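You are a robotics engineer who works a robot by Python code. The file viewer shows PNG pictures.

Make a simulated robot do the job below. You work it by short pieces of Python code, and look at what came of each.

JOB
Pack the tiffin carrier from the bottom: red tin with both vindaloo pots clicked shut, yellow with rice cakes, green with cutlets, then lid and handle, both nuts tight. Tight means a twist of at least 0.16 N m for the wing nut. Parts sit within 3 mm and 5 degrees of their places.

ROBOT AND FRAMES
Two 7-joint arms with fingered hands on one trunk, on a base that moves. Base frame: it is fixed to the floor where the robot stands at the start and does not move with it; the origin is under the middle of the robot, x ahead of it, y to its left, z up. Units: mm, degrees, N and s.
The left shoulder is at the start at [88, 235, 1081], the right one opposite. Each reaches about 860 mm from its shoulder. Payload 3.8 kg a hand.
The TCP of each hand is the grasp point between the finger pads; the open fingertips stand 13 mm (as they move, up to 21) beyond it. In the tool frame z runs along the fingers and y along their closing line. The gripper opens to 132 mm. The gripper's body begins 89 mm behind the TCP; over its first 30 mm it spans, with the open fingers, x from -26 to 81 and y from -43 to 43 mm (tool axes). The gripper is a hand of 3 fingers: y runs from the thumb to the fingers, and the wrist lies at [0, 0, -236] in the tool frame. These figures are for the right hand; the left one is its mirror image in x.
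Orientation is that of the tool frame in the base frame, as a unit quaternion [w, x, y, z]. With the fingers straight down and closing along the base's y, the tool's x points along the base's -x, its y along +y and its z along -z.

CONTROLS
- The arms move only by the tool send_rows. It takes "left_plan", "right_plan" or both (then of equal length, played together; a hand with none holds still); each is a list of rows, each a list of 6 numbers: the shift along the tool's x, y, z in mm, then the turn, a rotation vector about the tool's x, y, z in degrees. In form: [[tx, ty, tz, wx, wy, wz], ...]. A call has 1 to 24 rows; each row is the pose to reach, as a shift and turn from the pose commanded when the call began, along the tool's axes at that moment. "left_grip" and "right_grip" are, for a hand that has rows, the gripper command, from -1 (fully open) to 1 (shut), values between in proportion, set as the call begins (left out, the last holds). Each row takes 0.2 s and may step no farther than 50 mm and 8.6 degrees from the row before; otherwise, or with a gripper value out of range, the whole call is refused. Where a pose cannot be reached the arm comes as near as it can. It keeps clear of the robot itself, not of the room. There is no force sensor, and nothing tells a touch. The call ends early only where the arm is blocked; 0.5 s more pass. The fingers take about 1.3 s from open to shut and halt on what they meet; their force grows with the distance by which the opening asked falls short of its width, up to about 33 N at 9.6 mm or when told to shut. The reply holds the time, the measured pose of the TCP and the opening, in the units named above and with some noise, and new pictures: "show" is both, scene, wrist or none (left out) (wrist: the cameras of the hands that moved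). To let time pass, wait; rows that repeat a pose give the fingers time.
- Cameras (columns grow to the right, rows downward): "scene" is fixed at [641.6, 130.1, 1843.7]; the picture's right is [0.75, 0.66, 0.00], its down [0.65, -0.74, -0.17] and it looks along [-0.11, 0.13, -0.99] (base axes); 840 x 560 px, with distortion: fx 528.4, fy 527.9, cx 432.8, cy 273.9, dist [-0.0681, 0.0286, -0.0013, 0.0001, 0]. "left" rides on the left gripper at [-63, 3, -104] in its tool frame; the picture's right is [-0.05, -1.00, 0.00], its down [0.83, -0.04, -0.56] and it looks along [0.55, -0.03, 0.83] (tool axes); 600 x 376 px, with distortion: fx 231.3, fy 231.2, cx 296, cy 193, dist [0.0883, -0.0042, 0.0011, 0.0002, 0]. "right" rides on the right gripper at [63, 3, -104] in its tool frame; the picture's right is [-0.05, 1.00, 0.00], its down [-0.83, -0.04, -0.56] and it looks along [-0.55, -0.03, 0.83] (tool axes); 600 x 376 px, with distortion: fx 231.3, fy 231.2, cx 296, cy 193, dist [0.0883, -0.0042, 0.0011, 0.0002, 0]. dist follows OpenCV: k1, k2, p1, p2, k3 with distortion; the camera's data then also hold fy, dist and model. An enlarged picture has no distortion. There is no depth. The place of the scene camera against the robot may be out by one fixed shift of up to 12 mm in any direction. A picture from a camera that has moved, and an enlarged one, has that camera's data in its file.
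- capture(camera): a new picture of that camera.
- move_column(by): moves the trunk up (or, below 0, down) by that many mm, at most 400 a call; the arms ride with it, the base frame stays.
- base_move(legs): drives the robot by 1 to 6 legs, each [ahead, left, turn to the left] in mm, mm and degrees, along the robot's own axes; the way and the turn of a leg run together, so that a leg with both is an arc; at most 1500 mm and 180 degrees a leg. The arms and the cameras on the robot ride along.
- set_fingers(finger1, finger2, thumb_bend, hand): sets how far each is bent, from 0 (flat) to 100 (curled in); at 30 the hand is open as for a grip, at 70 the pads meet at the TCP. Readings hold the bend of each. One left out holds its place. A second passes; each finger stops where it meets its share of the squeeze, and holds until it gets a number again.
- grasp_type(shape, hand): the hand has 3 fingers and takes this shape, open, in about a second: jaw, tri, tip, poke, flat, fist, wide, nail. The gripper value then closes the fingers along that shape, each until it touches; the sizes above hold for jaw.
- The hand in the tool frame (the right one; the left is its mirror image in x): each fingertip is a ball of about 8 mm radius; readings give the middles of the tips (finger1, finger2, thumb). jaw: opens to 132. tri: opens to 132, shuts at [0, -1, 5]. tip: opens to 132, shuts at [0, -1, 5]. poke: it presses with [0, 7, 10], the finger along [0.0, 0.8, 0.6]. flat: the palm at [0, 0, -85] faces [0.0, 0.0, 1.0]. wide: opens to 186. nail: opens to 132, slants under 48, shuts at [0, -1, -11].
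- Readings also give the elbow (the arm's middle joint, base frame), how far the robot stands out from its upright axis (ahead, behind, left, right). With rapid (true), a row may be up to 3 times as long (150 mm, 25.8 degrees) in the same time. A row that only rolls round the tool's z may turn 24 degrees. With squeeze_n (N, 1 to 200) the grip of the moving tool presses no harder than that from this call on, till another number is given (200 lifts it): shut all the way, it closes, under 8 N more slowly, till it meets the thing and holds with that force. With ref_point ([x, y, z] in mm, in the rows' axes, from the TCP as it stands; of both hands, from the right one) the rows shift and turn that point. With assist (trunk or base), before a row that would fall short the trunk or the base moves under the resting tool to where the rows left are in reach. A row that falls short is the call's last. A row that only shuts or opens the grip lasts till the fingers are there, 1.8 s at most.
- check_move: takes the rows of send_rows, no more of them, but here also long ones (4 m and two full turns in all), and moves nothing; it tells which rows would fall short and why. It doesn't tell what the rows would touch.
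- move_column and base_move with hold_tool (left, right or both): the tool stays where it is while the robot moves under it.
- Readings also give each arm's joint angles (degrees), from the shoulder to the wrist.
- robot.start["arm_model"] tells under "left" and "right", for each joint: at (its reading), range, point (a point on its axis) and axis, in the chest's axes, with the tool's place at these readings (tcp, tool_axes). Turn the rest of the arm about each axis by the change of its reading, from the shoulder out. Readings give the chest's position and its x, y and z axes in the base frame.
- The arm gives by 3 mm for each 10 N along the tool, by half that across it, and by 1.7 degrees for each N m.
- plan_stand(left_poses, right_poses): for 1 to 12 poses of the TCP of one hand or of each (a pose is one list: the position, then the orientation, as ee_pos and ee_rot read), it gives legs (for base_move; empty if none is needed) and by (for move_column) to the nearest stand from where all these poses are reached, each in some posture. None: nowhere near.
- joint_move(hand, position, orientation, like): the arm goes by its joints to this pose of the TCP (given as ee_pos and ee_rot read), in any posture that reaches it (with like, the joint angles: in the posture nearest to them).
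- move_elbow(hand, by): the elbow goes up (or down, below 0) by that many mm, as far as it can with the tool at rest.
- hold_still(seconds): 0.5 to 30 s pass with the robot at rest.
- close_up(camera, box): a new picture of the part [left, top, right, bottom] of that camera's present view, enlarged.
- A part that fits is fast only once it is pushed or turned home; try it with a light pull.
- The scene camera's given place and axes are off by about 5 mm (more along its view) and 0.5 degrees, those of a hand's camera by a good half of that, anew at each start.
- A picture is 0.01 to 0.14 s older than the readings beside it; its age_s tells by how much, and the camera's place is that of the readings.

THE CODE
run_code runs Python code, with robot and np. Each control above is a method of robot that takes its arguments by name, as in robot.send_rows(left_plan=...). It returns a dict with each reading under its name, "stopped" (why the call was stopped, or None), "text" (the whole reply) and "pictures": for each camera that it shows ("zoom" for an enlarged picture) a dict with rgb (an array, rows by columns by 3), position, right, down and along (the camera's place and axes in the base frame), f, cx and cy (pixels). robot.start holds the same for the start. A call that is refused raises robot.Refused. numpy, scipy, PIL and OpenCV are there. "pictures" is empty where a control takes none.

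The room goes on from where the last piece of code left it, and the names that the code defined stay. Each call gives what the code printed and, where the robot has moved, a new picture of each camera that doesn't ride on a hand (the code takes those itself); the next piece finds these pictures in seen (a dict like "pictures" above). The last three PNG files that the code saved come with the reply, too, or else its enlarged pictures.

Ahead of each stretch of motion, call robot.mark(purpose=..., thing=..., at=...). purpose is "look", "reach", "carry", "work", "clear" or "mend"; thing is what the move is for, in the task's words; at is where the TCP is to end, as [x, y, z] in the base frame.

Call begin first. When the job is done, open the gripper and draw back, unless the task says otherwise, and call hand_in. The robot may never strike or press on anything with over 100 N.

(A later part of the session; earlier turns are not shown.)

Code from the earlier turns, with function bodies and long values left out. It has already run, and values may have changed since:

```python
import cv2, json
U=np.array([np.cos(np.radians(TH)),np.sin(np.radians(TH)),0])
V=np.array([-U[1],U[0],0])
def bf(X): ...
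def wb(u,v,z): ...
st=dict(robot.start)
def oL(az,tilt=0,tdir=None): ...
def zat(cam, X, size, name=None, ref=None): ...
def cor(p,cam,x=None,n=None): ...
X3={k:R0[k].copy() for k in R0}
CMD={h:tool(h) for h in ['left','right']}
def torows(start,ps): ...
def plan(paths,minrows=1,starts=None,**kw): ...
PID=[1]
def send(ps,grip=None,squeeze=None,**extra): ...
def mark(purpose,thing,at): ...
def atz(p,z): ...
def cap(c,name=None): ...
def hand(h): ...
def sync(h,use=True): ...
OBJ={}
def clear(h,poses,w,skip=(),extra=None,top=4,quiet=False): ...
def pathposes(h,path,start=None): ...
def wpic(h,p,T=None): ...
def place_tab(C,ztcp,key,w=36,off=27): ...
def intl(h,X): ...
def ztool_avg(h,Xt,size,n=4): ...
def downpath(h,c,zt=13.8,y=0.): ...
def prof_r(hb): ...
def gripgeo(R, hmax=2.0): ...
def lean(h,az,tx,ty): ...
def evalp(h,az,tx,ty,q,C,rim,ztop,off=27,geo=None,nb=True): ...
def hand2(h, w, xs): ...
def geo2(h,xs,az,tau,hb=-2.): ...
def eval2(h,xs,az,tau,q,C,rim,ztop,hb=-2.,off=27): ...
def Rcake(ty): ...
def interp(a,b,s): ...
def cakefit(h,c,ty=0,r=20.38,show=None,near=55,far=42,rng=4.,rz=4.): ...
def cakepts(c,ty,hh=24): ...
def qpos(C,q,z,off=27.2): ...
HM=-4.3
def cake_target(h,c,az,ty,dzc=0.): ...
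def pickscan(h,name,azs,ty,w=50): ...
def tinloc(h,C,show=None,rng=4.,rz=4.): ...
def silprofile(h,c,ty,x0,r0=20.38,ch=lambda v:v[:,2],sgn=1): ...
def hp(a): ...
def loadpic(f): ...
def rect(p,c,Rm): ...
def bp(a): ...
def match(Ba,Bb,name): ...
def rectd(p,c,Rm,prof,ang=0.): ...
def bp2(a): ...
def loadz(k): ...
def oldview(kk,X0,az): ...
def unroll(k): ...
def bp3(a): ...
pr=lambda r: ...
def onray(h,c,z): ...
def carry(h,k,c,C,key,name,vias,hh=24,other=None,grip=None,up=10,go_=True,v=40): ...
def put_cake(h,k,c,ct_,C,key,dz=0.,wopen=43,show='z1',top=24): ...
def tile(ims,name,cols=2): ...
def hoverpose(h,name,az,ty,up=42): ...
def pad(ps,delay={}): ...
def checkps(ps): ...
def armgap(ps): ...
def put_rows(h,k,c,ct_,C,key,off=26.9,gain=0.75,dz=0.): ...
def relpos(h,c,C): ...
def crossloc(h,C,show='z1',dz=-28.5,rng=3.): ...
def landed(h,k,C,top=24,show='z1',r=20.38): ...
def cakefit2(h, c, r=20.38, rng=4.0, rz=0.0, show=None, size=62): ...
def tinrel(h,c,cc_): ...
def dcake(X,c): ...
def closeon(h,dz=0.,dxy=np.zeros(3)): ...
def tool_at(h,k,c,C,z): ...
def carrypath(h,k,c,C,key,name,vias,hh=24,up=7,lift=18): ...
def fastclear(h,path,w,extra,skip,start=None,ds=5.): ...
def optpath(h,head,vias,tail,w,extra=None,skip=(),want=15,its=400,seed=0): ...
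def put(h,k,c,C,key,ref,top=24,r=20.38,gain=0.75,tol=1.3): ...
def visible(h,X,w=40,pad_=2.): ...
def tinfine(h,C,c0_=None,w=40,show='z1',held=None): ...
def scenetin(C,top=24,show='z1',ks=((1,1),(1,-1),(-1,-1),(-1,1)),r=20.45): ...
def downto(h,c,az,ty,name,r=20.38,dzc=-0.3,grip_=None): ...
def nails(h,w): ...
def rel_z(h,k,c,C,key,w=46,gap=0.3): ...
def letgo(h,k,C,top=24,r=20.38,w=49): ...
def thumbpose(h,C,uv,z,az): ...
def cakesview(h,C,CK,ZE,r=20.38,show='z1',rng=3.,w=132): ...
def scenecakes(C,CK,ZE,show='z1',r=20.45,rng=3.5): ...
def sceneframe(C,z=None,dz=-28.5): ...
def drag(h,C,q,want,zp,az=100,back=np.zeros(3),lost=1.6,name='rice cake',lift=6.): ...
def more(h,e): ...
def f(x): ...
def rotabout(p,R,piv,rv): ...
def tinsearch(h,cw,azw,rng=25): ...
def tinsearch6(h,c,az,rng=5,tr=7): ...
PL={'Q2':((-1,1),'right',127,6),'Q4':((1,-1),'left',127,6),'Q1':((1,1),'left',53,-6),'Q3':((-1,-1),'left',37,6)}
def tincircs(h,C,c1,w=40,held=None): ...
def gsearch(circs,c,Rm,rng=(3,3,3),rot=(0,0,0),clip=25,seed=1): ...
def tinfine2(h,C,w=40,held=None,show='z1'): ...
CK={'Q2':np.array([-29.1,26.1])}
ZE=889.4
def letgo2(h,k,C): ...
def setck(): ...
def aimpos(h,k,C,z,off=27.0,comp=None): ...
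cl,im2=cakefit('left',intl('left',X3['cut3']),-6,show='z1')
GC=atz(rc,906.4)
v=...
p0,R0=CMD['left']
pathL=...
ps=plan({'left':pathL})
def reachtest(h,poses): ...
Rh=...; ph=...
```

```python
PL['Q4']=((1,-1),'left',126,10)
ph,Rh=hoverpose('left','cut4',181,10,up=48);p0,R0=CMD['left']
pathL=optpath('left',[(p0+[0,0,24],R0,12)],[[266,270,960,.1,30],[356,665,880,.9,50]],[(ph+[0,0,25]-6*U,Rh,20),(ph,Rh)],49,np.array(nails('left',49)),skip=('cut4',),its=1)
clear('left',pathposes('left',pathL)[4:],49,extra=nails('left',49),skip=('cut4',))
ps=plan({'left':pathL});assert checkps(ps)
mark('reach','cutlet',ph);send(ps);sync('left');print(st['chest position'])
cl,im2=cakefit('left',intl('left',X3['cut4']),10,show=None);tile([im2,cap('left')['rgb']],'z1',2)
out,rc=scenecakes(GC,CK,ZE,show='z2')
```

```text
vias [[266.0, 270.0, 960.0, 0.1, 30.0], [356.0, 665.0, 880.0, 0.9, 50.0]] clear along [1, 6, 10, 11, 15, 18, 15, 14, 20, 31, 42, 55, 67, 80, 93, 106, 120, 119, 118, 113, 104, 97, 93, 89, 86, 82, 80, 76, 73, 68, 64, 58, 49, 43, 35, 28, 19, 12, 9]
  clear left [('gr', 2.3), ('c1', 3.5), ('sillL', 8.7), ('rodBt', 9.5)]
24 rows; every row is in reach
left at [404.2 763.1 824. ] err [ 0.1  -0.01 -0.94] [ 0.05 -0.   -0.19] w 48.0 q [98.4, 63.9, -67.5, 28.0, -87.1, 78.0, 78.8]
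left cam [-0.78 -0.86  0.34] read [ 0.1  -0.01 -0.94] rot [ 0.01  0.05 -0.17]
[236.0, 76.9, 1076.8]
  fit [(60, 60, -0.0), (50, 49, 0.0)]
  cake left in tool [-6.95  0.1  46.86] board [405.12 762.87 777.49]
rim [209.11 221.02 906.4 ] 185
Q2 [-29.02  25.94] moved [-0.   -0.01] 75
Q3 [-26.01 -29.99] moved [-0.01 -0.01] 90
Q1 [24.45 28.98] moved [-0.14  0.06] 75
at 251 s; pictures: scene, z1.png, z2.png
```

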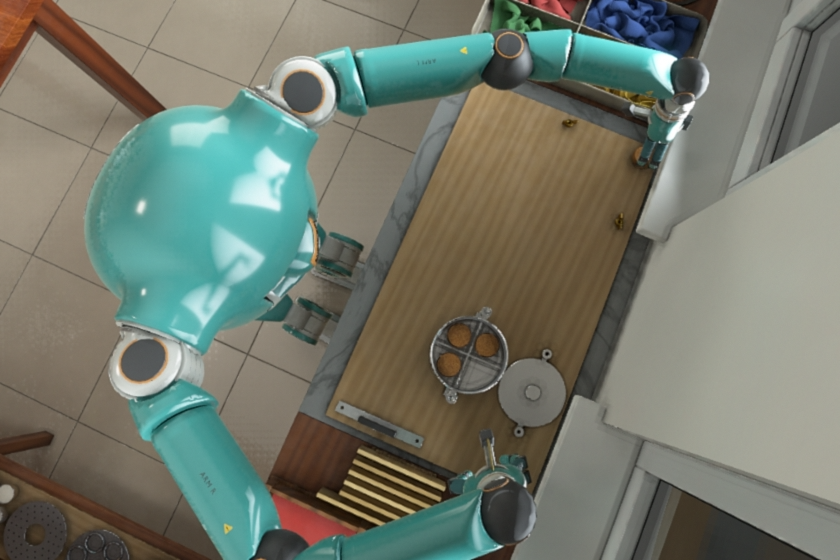

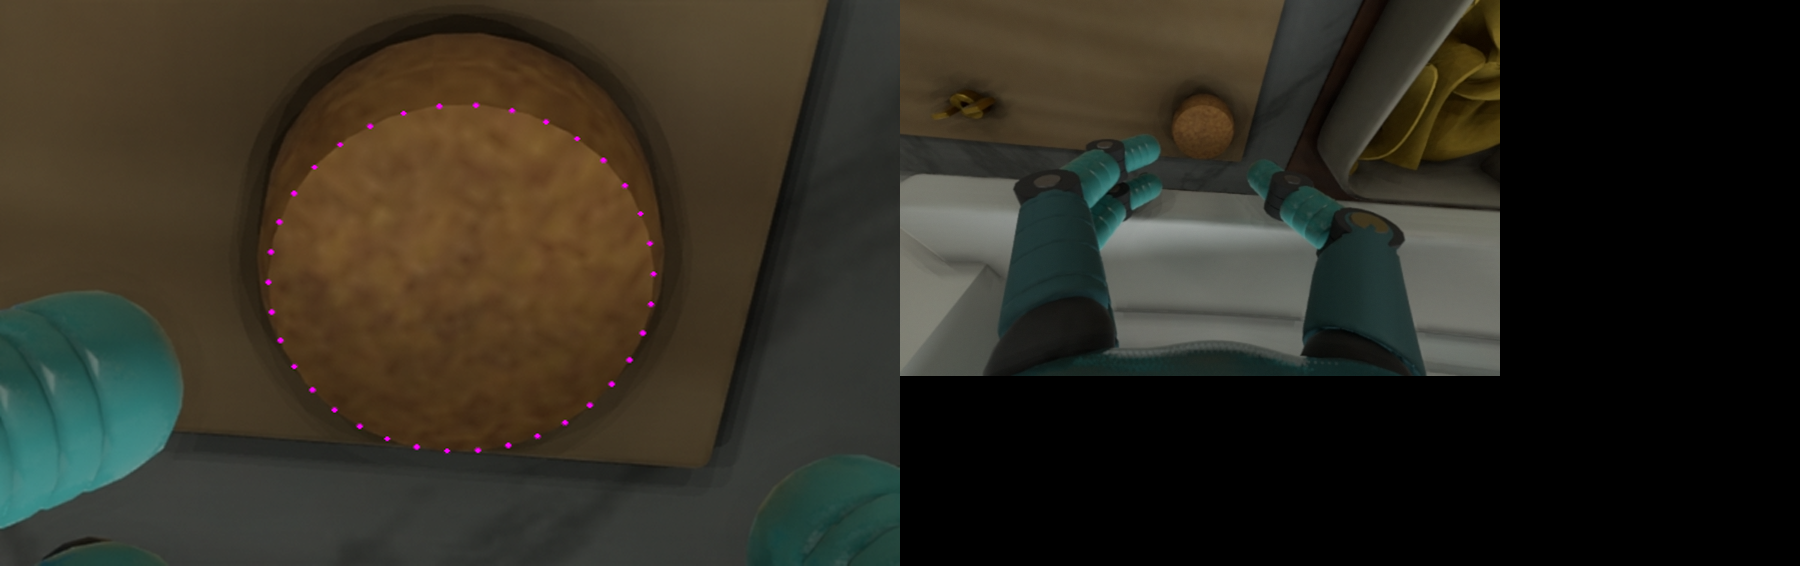

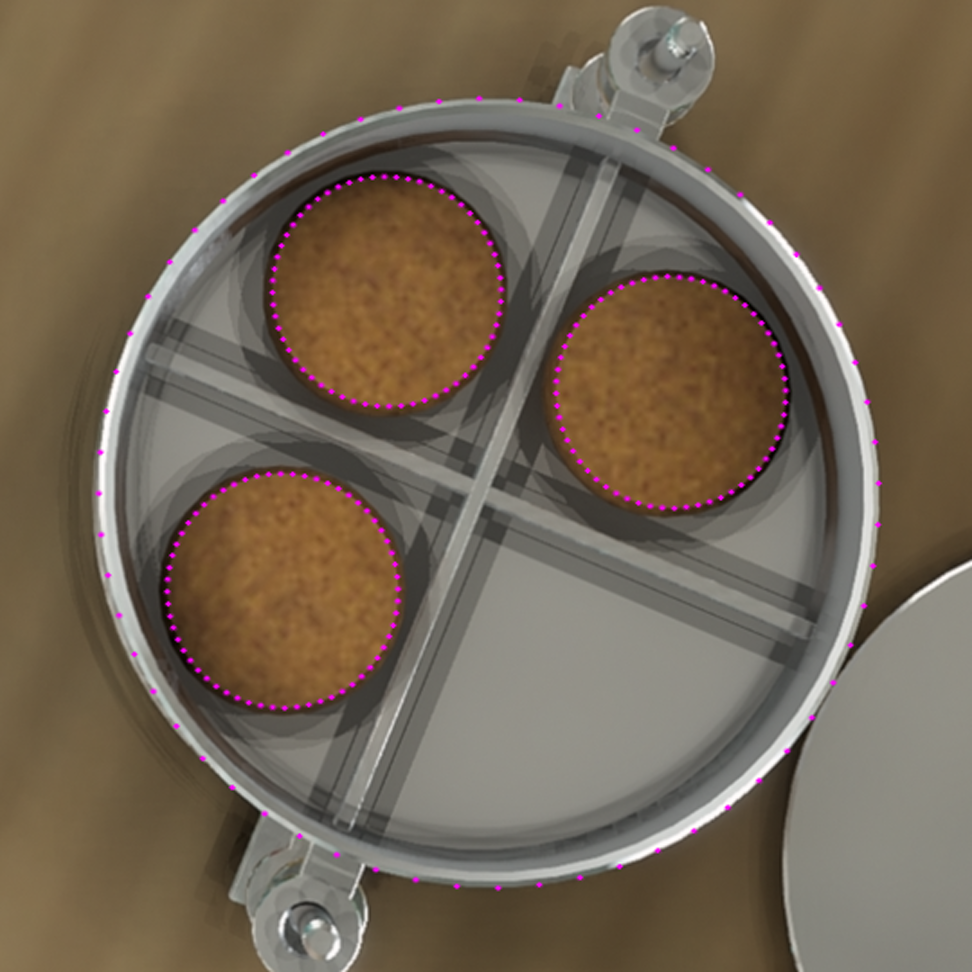

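```python
CK.update(out);setck()
NP={}
def nutpic(h,name,size=50,key=None,n=3):
    p0=wpic(h,cap(h)) if h!='scene' else cor(cap(h),h)
    zs=[zat(h,X3[name],size,ref=p0) for i in range(n)];z=wpic(h,zs[0]) if h!='scene' else cor(zs[0],h);z=dict(z);z['rgb']=np.mean([q['rgb'] for q in zs],0).astype(np.uint8)
    NP[key or (name,h,PID[0])]=z;return z
print(bf(X3['nut2']),bf(X3['nut1']))
za=nutpic('left','nut2');
cl1,cg=downto('left',cl,181,10,'cut4',dzc=-0.2)
zb=nutpic('left','nut2')
gam=lambda im,g=.65:(255*(im/255.)**g).astype(np.uint8)
tile([cv2.resize(gam(z['rgb']),None,fx=1.5,fy=1.5,interpolation=cv2.INTER_CUBIC) for z in (za,zb)],'z1',2)
```

```text
[405.56 606.5  765.  ] [230.51 775.53 765.  ]
  clear left [('board', 3.5), ('sillL', 8.4), ('bin', 18.5), ('nut2', 84.3)]
left at [406.7 762.4 776.5] err [ 2.72 -0.65  0.56] [-0.07 -0.26  0.26] w 48.0 q [96.1, 60.1, -70.7, 22.4, -82.9, 73.1, 76.1]
left cam [ 1.75 -0.8   0.82] read [ 2.72 -0.65  0.56] rot [-0.1  -0.25  0.28]
  fit [(60, 60, 0.0), (50, 50, -0.0)]
  cake left in tool [-0.24  0.45 -1.43] board [404.71 762.88 777.58]
  want [ 1.11  0.97 -1.29]
at 252 s; pictures: scene, z2.png, z1.png
```

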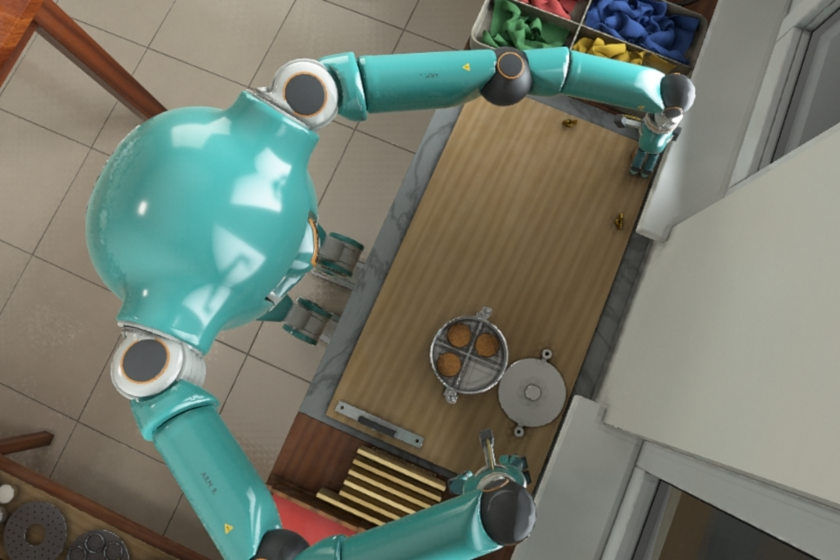

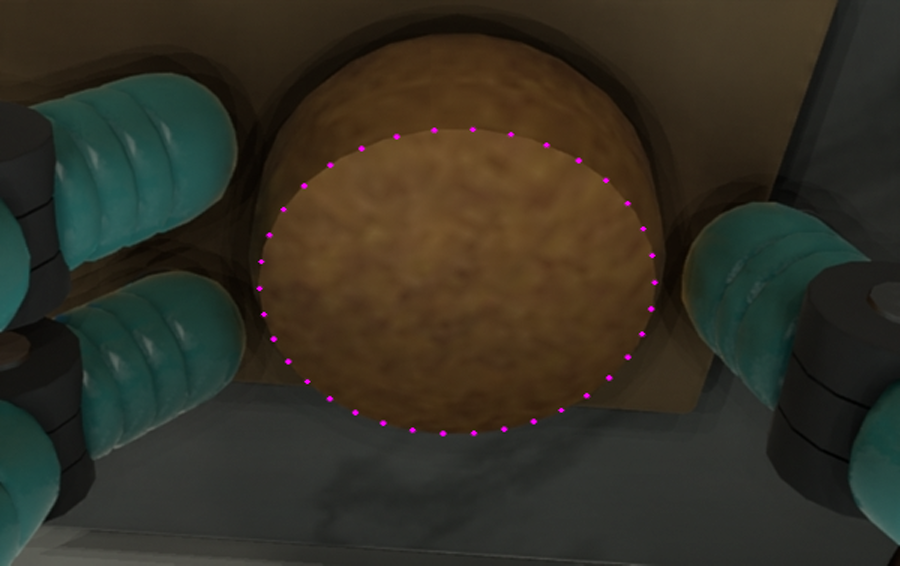

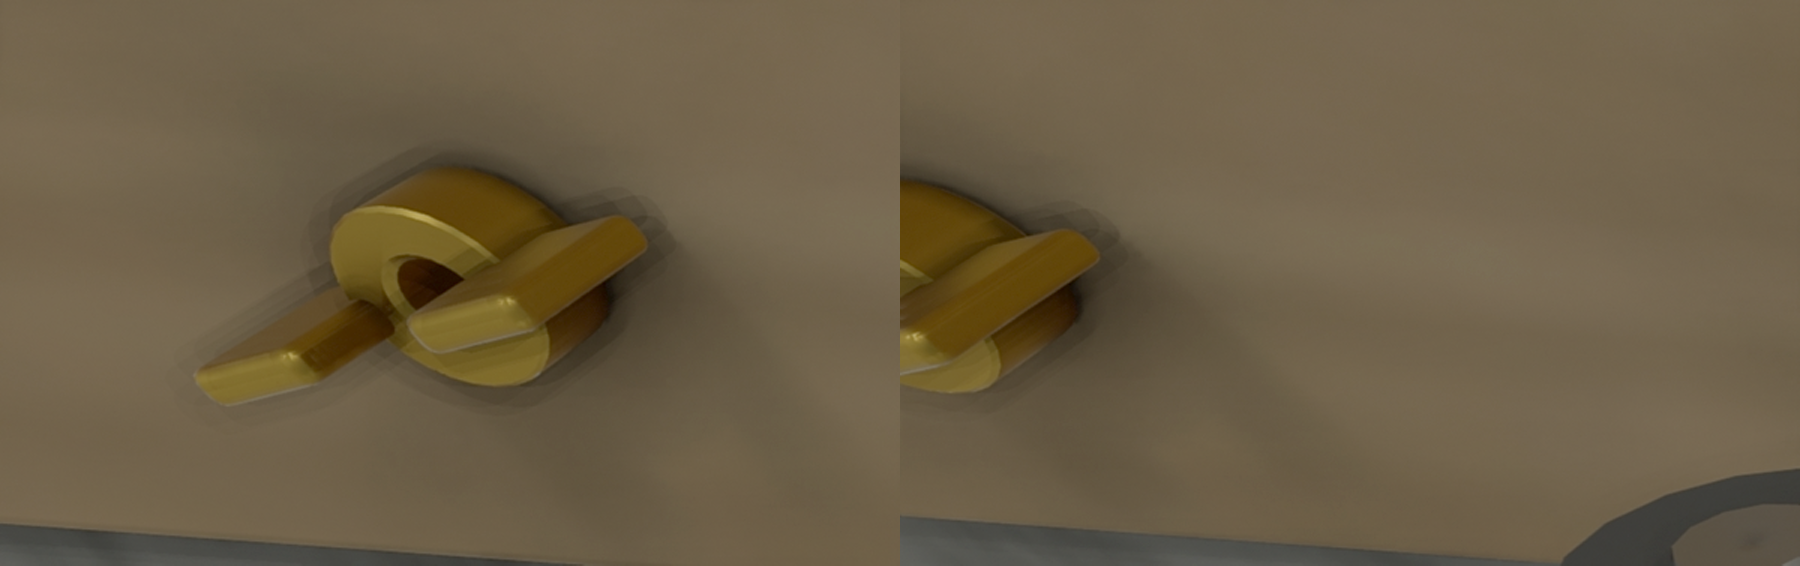

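```python
closeon('left');sync('left',False);cl2,i3=cakefit('left',cl1,10,rng=3,rz=3,show='z1')
for az in (120,123,126,129):
    PL['Q4']=((1,-1),'left',az,10);z=rel_z('left','Q4',cl2,GC,'gr');p,R=tool_at('left','Q4',cl2,GC,z);print(az,z-GC[2],end=' ');clear('left',[(p+[0,0,d],R) for d in range(0,40,4)],49,extra=nails('left',49))
```

```text
left at [406.8 761.9 776.1] err [ 2.68 -1.08  0.11] [-0.17 -0.11  0.18] w 37.6 q [96.1, 60.1, -70.7, 22.4, -83.0, 73.1, 76.1]
left clock 253.1 w 37.6 bend [58.0, 59.0, 59.0] [[-11.3, 28.0, 4.6], [12.1, 27.2, 5.2], [-0.2, -26.8, 3.9]]
left cam [ 1.65 -1.26  0.38] read [ 2.68 -1.08  0.11] rot [-0.17 -0.12  0.19]
  fit [(60, 60, -0.0), (50, 50, -0.0)]
  cake left in tool [-0.84  1.91 -2.27] board [404.77 760.45 778.28]
120 18.75   clear left [('gr', 0.5), ('rodAt', 9.4), ('c2', 12.2), ('grE1', 14.5)]
123 18.0   clear left [('gr', 0.3), ('rodAt', 7.6), ('c2', 11.4), ('grE1', 14.0)]
126 8.25   clear left [('gr', -0.4), ('c2', 1.7), ('rodAt', 5.9), ('grE1', 10.0)]
129 15.5   clear left [('gr', 0.3), ('rodAt', 4.1), ('c2', 9.0), ('grE1', 13.2)]
at 253 s; pictures: scene, z1.png
```

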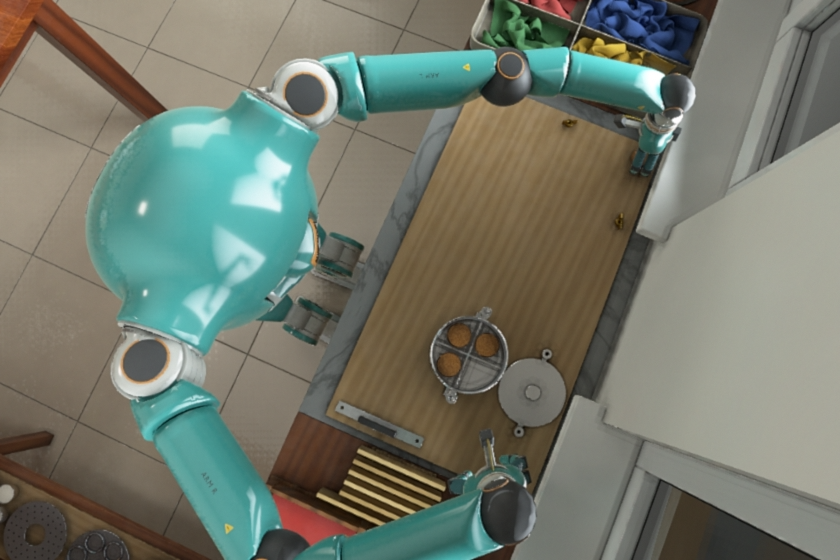

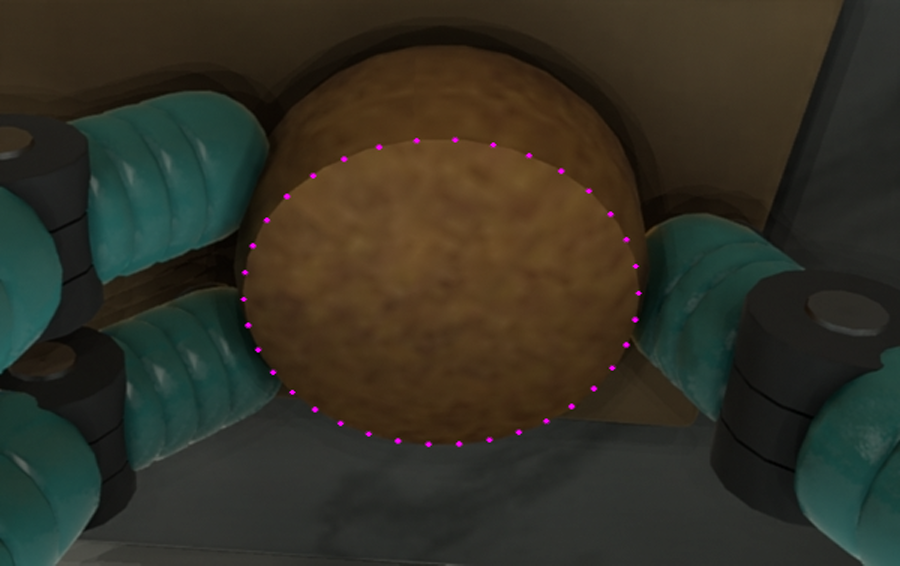

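```python
PL['Q4']=((1,-1),'left',126,10)
z=rel_z('left','Q4',cl2,GC,'gr');ph,Rh=tool_at('left','Q4',cl2,GC,z+7);p0,R0=CMD['left'];ex=cakepts(cl2,10,22)
pathL=optpath('left',[(p0+[0,0,16]-2*U,R0,8),(p0+[0,0,45]-28*U-15*V,R0,15)],[[330,560,900,.3,50],[280,260,955,.9,30]],[(atz(ph,GC[2]+22+16),Rh,14),(ph,Rh)],40,ex,skip=('cut4',))
o=clear('left',pathposes('left',pathL),40,extra=ex,skip=('cut4','board'),top=5);assert o[0][1]>2
ps=plan({'left':pathL});print(armgap(pad({**ps,'right':[CMD['right']]})));assert checkps(ps)
mark('carry','cutlet',pathL[-1][0]);send(ps);hand('left');sync('left');OBJ.pop('cut4')
cl3,im=cakefit('left',cl2,10,rng=2,rz=2);tz=tinfine2('left',GC,held=cl3,show='z2');print('rel',tinrel('left',cl3,tz))
x,im2=crossloc('left',GC,show=None);print('rel cross',tinrel('left',cl3,x))
d=aimpos('left','Q4',GC,GC[2])-GC;print('want',d@U,d@V,rel_z('left','Q4',cl3,GC,'gr')-GC[2])
tile([im,im2,cap('left')['rgb']],'z1',2)
```

```text
vias [[335.4, 527.0, 888.2, -0.1, 50.0], [261.4, 301.3, 962.4, 0.9, 30.0]] clear along [10, 11, 19, 29, 36, 40, 42, 45, 48, 51, 53, 56, 59, 63, 66, 70, 74, 81, 87, 96, 108, 118, 126, 135, 122, 107, 95, 83, 72, 61, 49, 39, 29, 21, 16, 16, 19, 25, 30, 28, 27, 27, 26, 15, 7]
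  clear left [('gr', 5.2), ('rodAt', 6.8), ('sillL', 10.2), ('c2', 13.5), ('rodBt', 15.7)]
[589. 584. 575. 564. 546. 516. 478. 440. 402. 366. 333. 295. 259. 224. 191. 162. 137. 113.  89.  67.  51.  41.  36.  35.]
24 rows; every row is in reach
left at [238.4 195.2 917.4] err [-0.22  1.18 -2.16] [-0.13 -0.19  0.2 ] w 37.0 q [119.0, 38.3, -70.1, 89.7, -88.5, 86.6, 116.2]
left clock 258.3 w 37.0 bend [58.0, 59.0, 59.0] [[-11.3, 28.0, 4.6], [12.1, 27.2, 5.9], [0.2, -26.2, 3.7]]
left cam [-0.29  0.85 -1.76] read [-0.22  1.18 -2.16] rot [-0.13 -0.26  0.2 ]
  fit [(58, 52, -0.01), (50, 48, -0.02)]
  cake left in tool [-1.26  1.92 -3.04] board [235.7  194.7  921.58]
  search [ 0.68  0.38 -0.78  0.11 -0.13 -0.18] -4.73
  fit [(26, 26, -0.0), (16, 16, -0.0), (14, 14, -0.01), (29, 28, -0.01)]
  tin in tool [-39.63   8.14   4.52] board shift [ 0.08 -0.61  0.88]
rel [ 26.51 -25.71  14.29]
  cross: tin in tool [-38.76   7.72   5.58] board shift [ 1.04 -1.21]
rel cross [ 25.55 -25.11  15.18]
want 26.8486865203659 -27.150470200921443 9.5
at 258 s; pictures: scene, z2.png, z1.png
```

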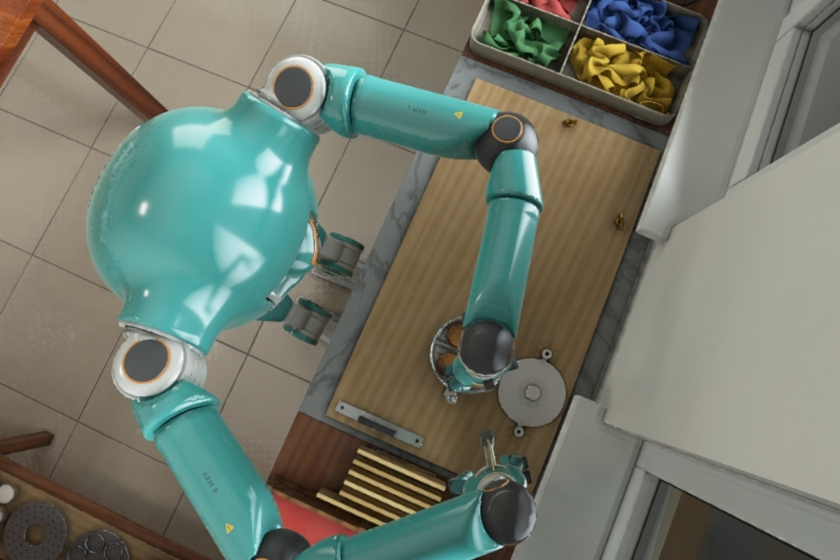

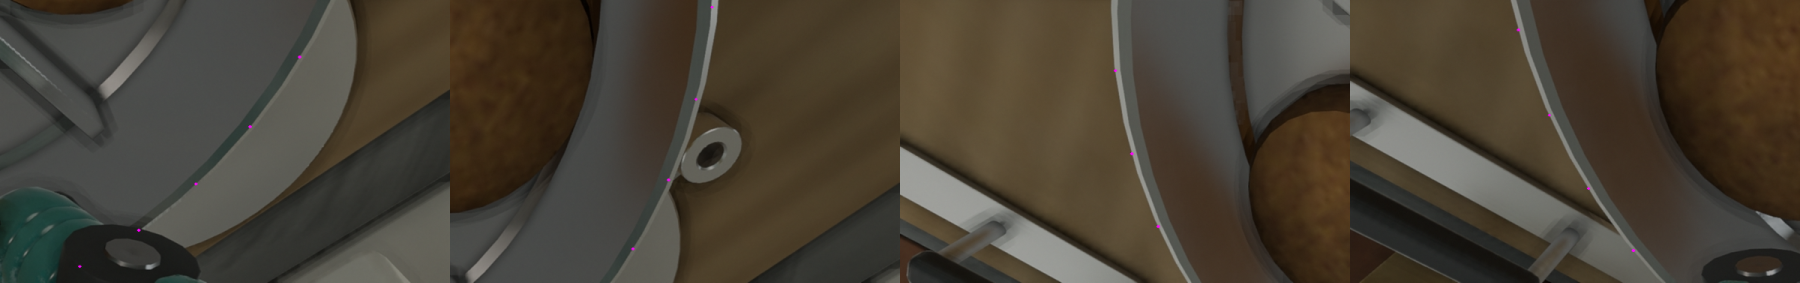

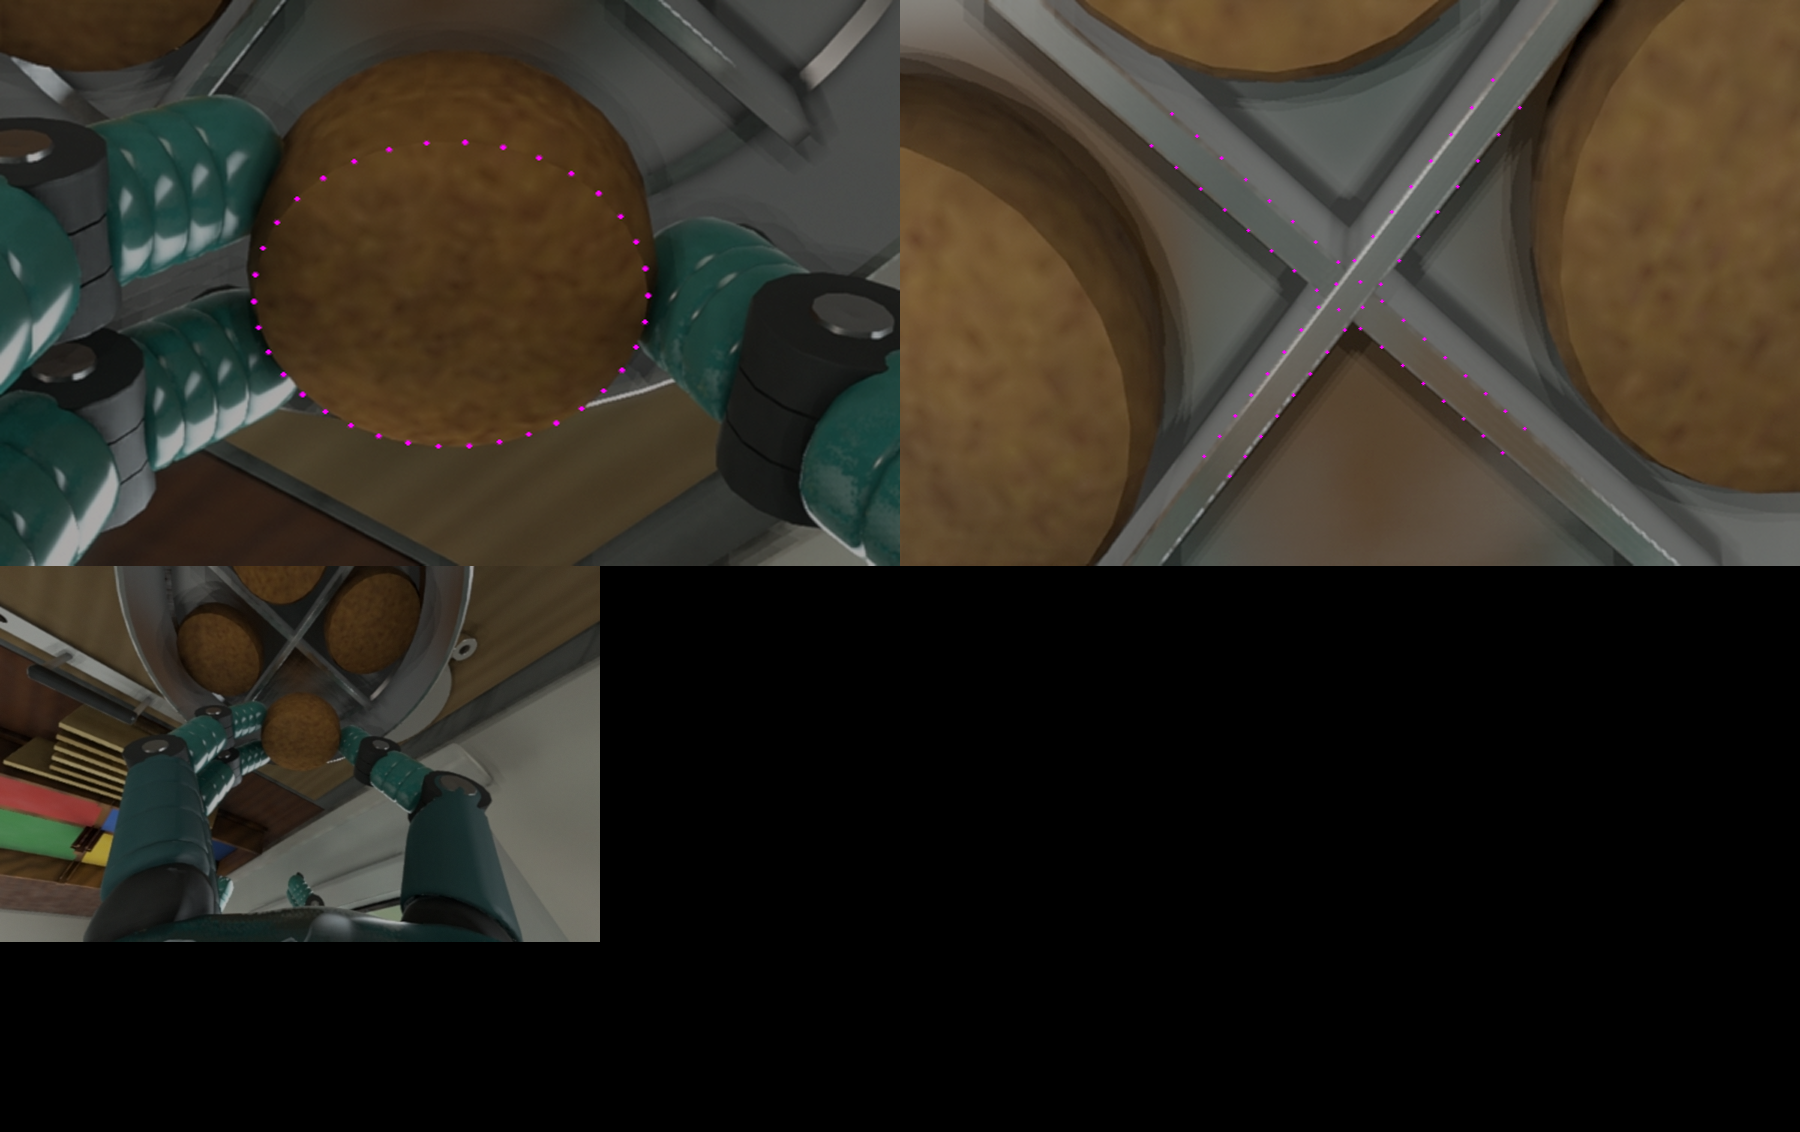

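```python
p0,R0=CMD['left'];p1=p0+0.3*U-1.2*V+[0,0,-5.9]
mark('carry','cutlet',p1);send({'left':[((p0+p1)/2,R0),(p1,R0)]});sync('left')
tz=tinfine2('left',GC,held=cl3,show=None);rel=tinrel('left',cl3,tz);print('rel',rel)
x,im2=crossloc('left',GC,show=None);rel2=tinrel('left',cl3,x);print('rel cross',rel2);rel=(rel+rel2)/2
if np.hypot(rel[0]-26.8,rel[1]+27)<1.6: v=letgo2('left','Q4',GC)
```

```text
left at [238.3 191.7 912.2] err [ 0.03 -1.15 -1.37] [-0.1  -0.13  0.14] w 37.0 q [118.7, 37.8, -70.4, 89.4, -88.9, 86.3, 116.3]
left cam [ 1.11 -1.5   0.05] read [ 0.03 -1.15 -1.37] rot [-0.08 -0.17  0.17]
  search [ 0.12 -1.1   0.75 -0.09 -0.06  0.28] -4.79
  fit [(24, 24, -0.01), (13, 13, 0.01), (4, 4, -0.01), (10, 4, 0.58)]
  tin in tool [-41.18   5.84   0.24] board shift [ 1.03  0.47 -0.65]
rel [ 26.02 -28.91  10.34]
  cross: tin in tool [-40.57   5.81  -0.31] board shift [1.35 0.09]
rel cross [ 25.7  -28.52   9.68]
at 259 s; pictures: scene, 1879_zoom.png, 1881_zoom.png, 1883_zoom.png
```

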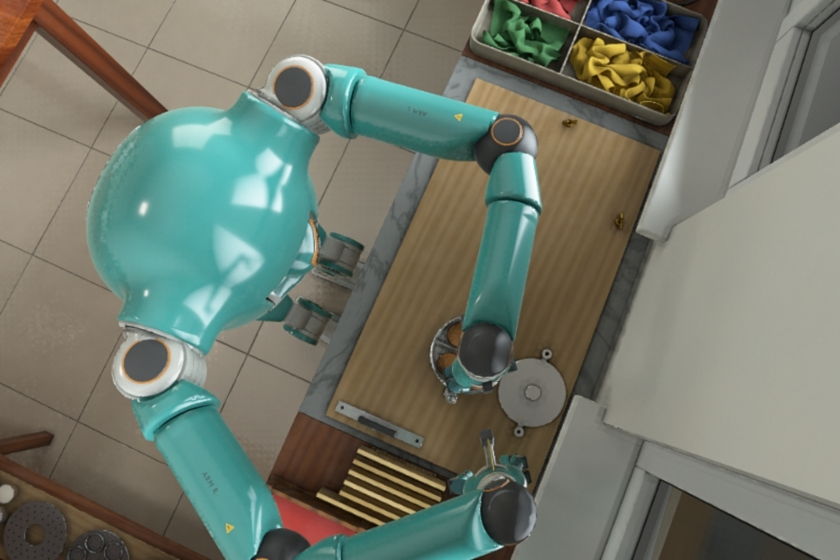

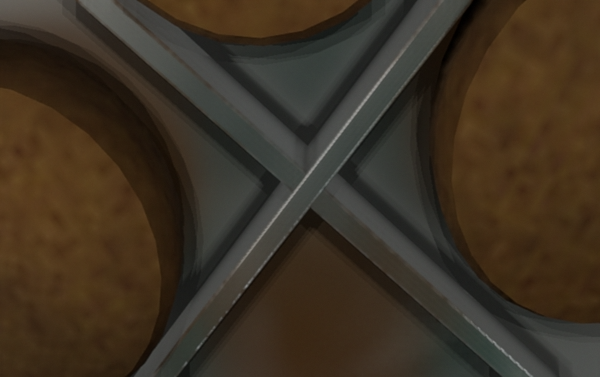

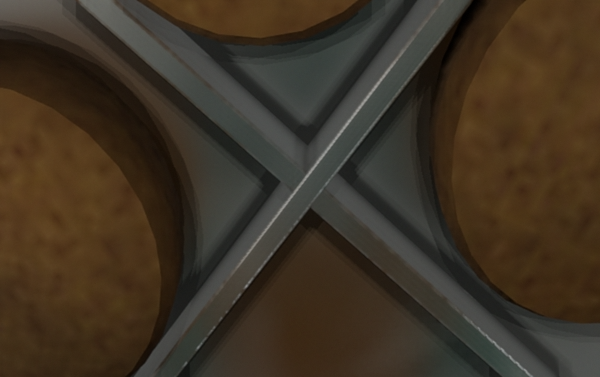

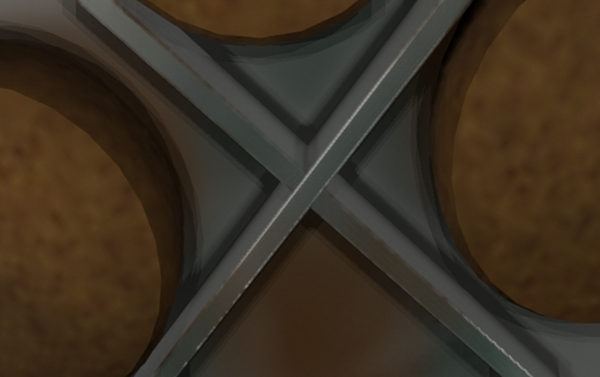

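```python
v=letgo2('left','Q4',GC)
```

```text
left at [238.8 194.1 912.5] err [-0.35  1.28 -1.04] [-0.11 -0.2   0.11] w 49.2 q [118.7, 37.9, -70.4, 89.6, -88.8, 86.4, 116.3]
left clock 260.6 w 49.2 bend [55.0, 56.0, 55.0] [[-12.1, 30.9, 4.8], [12.0, 31.2, 3.5], [0.2, -33.0, 3.1]]
left cam [-0.74  0.31  0.76] read [-0.35  1.28 -1.04] rot [-0.05 -0.15  0.08]
  search [ 2.6  -2.12  0.95  0.09  0.26  0.32] -4.69
  fit [(24, 24, -0.04), (14, 14, 0.02), (6, 6, -0.03), (13, 11, 0.03), (26, 21, -0.04), (12, 12, 0.08)]
  tin in tool [-39.35   5.49   0.62] board shift [ 2.34  0.04 -0.53]
  fit [(60, 60, -0.01), (33, 25, -0.0)]
  cake left in tool [-0.49 -0.39 24.15] board [241.25 190.29 889.64]
LANDED [ 29.81 -30.77 -16.23]
at 261 s; pictures: scene, z1.png
```

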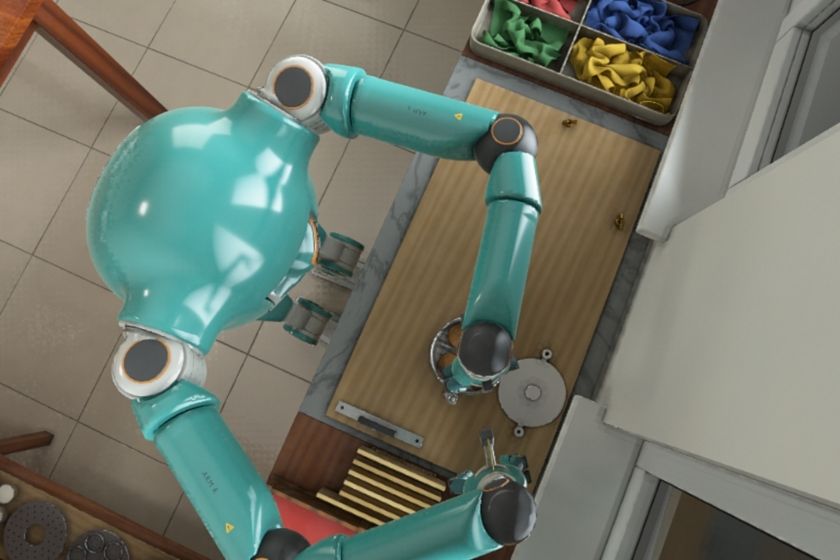

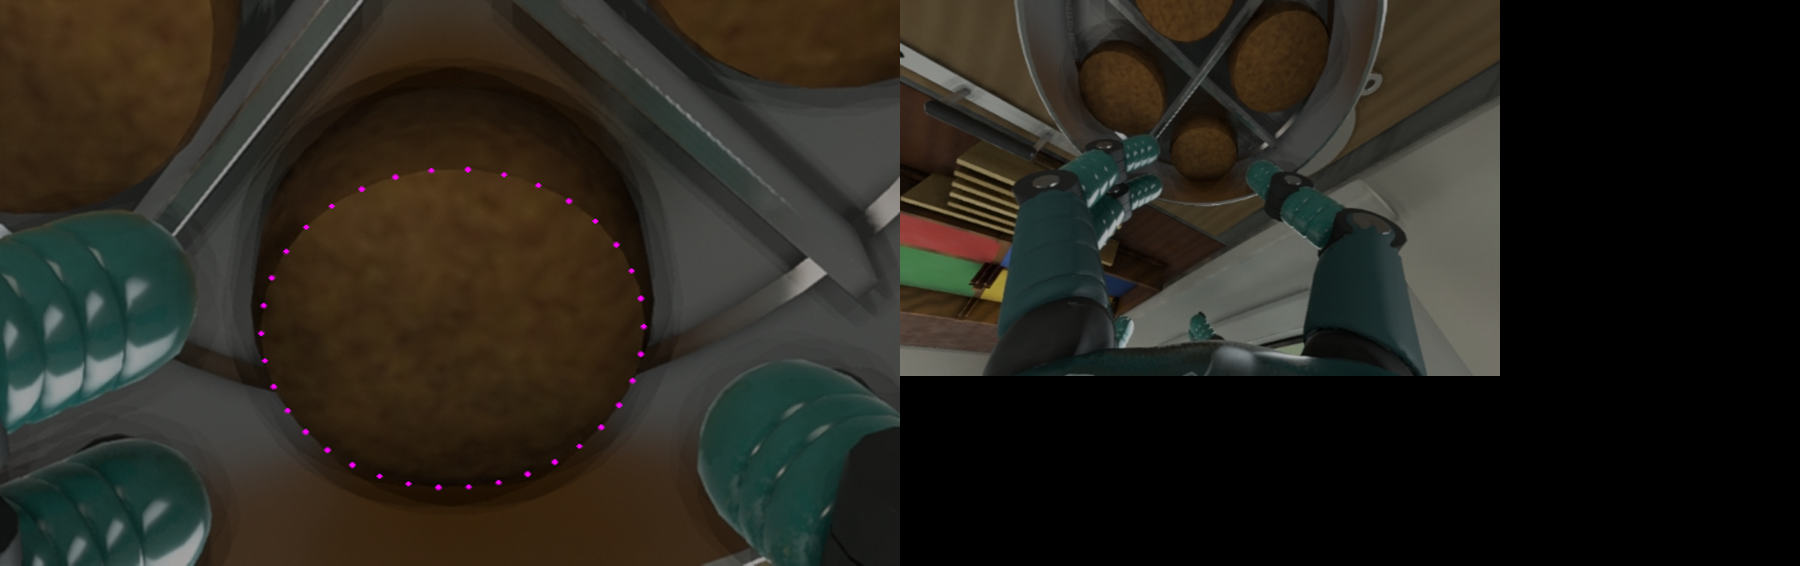

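```python
CK['Q4']=v[:2].copy();setck();ZP=899.1
p0,R0=CMD['left'];HN=(atz(X3['nut1'],835),oL(145))
pathL=optpath('left',[(p0+[0,0,24],R0,12)],[[262,260,962,.1,30],[255,650,900,.9,50]],[(HN[0]+[0,0,20],HN[1],15),HN],49,np.array(nails('left',49)),its=200)
clear('left',pathposes('left',pathL)[4:],49,extra=nails('left',49))
want=np.array([27.1,-27.1]);e=want-CK['Q4'];n=e/np.linalg.norm(e);pz,R=thumbpose('right',GC,CK['Q4']-7*n,ZP,100)
pathR=optpath('right',[],[[250,110,985,.5,30],[185,180,965,1,25]],[(pz+[0,0,30],R,12),(pz+[0,0,8],R)],132,None,its=300)
clear('right',pathposes('right',pathR),132)
psL=plan({'left':pathL});psR=plan({'right':pathR});print(len(psL['left']),len(psR['right']))
ps=pad({**psL,**psR},{'right':6});print(armgap(ps));print(checkps(ps))
```

```text
vias [[283.1, 323.8, 946.0, -0.6, 30.0], [246.2, 662.1, 872.4, 0.8, 50.0]] clear along [0, 5, 15, 15, 19, 27, 31, 23, 18, 17, 15, 18, 25, 33, 41, 50, 60, 70, 85, 97, 108, 124, 136, 148, 153, 152, 152, 153, 153, 154, 152, 138, 122, 111, 99, 87, 78, 70, 64, 61, 46, 32, 22]
  clear left [('gr', -0.2), ('rodAt', 4.6), ('c2', 5.3), ('grE1', 10.8)]
vias [[277.9, 151.5, 966.5, 0.3, 30.0], [279.1, 161.1, 977.1, 1.1, 25.0]] clear along [52, 68, 82, 74, 59, 43, 30, 19, 18, 17, 23, 26, 17, 8]
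  clear right [('gr', 7.2), ('c4', 7.2), ('rodAt', 16.6), ('c2', 33.5)]
22 11
[ 35.  40.  50.  70. 104. 136. 154. 162. 164. 173. 204. 236. 261. 288. 320. 357. 390. 416. 435. 446. 450. 449.]
22 rows; every row is in reach
True
at 261 s; pictures: scene
```

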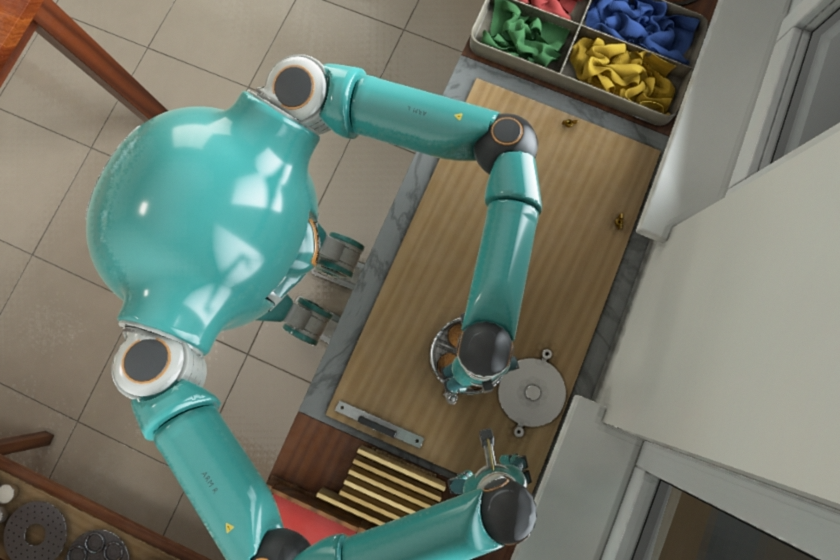

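```python
pz,R=thumbpose('right',GC,CK['Q4']-7*n,ZP,100)
pathR=optpath('right',[],[[255,150,985,.6,45]],[(pz+[0,0,45],R,25),(pz+[0,0,8],R)],132,None,its=300,want=12)
o=clear('right',pathposes('right',pathR),132);assert o[0][1]>5
psR=plan({'right':pathR});ps=pad({**psL,**psR},{'right':7});print(armgap(ps));assert checkps(ps)
mark('mend','cutlet',pathR[-1][0]);send(ps,grip={'right':-1});sync('left');sync('right');hand('right')
out,rc=scenecakes(GC,CK,ZE,show='z2')
zn=nutpic('left','nut1');tile([cv2.resize(gam(zn['rgb']),None,fx=1.5,fy=1.5,interpolation=cv2.INTER_CUBIC),cap('right')['rgb']],'z1',2)
```

```text
vias [[321.5, 168.6, 952.5, 0.6, 45.0]] clear along [52, 67, 83, 75, 60, 46, 36, 30, 30, 30, 20, 10]
  clear right [('gr', 7.2), ('c4', 7.2), ('rodAt', 29.0), ('c2', 33.5)]
[ 35.  40.  50.  70. 104. 136. 164. 183. 195. 195. 201. 218. 247. 280. 318. 356. 390. 416. 435. 446. 450. 449.]
22 rows; every row is in reach
left at [229.9 775.  836.6] err [-0.39 -0.66  1.6 ] [ 0.23 -0.03 -0.05] w 48.4 q [87.4, 98.2, -70.4, 82.0, -77.7, 78.9, 62.5]
right at [317.3 198.  912.5] err [0.37 0.73 1.2 ] [-0.1   0.06  0.16] w 131.0 q [120.9, 36.8, -75.9, 64.9, 96.7, -94.0, 42.6]
left cam [ 0.95 -0.18  2.77] read [-0.39 -0.66  1.6 ] rot [ 0.21 -0.02 -0.1 ]
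right cam [-0.12  0.71  1.31] read [0.37 0.73 1.2 ] rot [-0.14  0.09  0.19]
right clock 265.5 w 131.0 bend [30.0, 30.0, 31.0] [[11.8, 73.4, 4.8], [-11.4, 74.1, 4.5], [-0.6, -75.2, 3.9]]
rim [211.01 220.67 906.4 ] 187
Q2 [-29.03  25.93] moved [-0. -0.] 74
Q3 [-26.06 -30.01] moved [-0.05 -0.02] 90
Q1 [24.43 28.91] moved [-0.02 -0.07] 77
Q4 [ 29.54 -30.54] moved [-0.27  0.23] 69
at 266 s; pictures: scene, z2.png, z1.png
```

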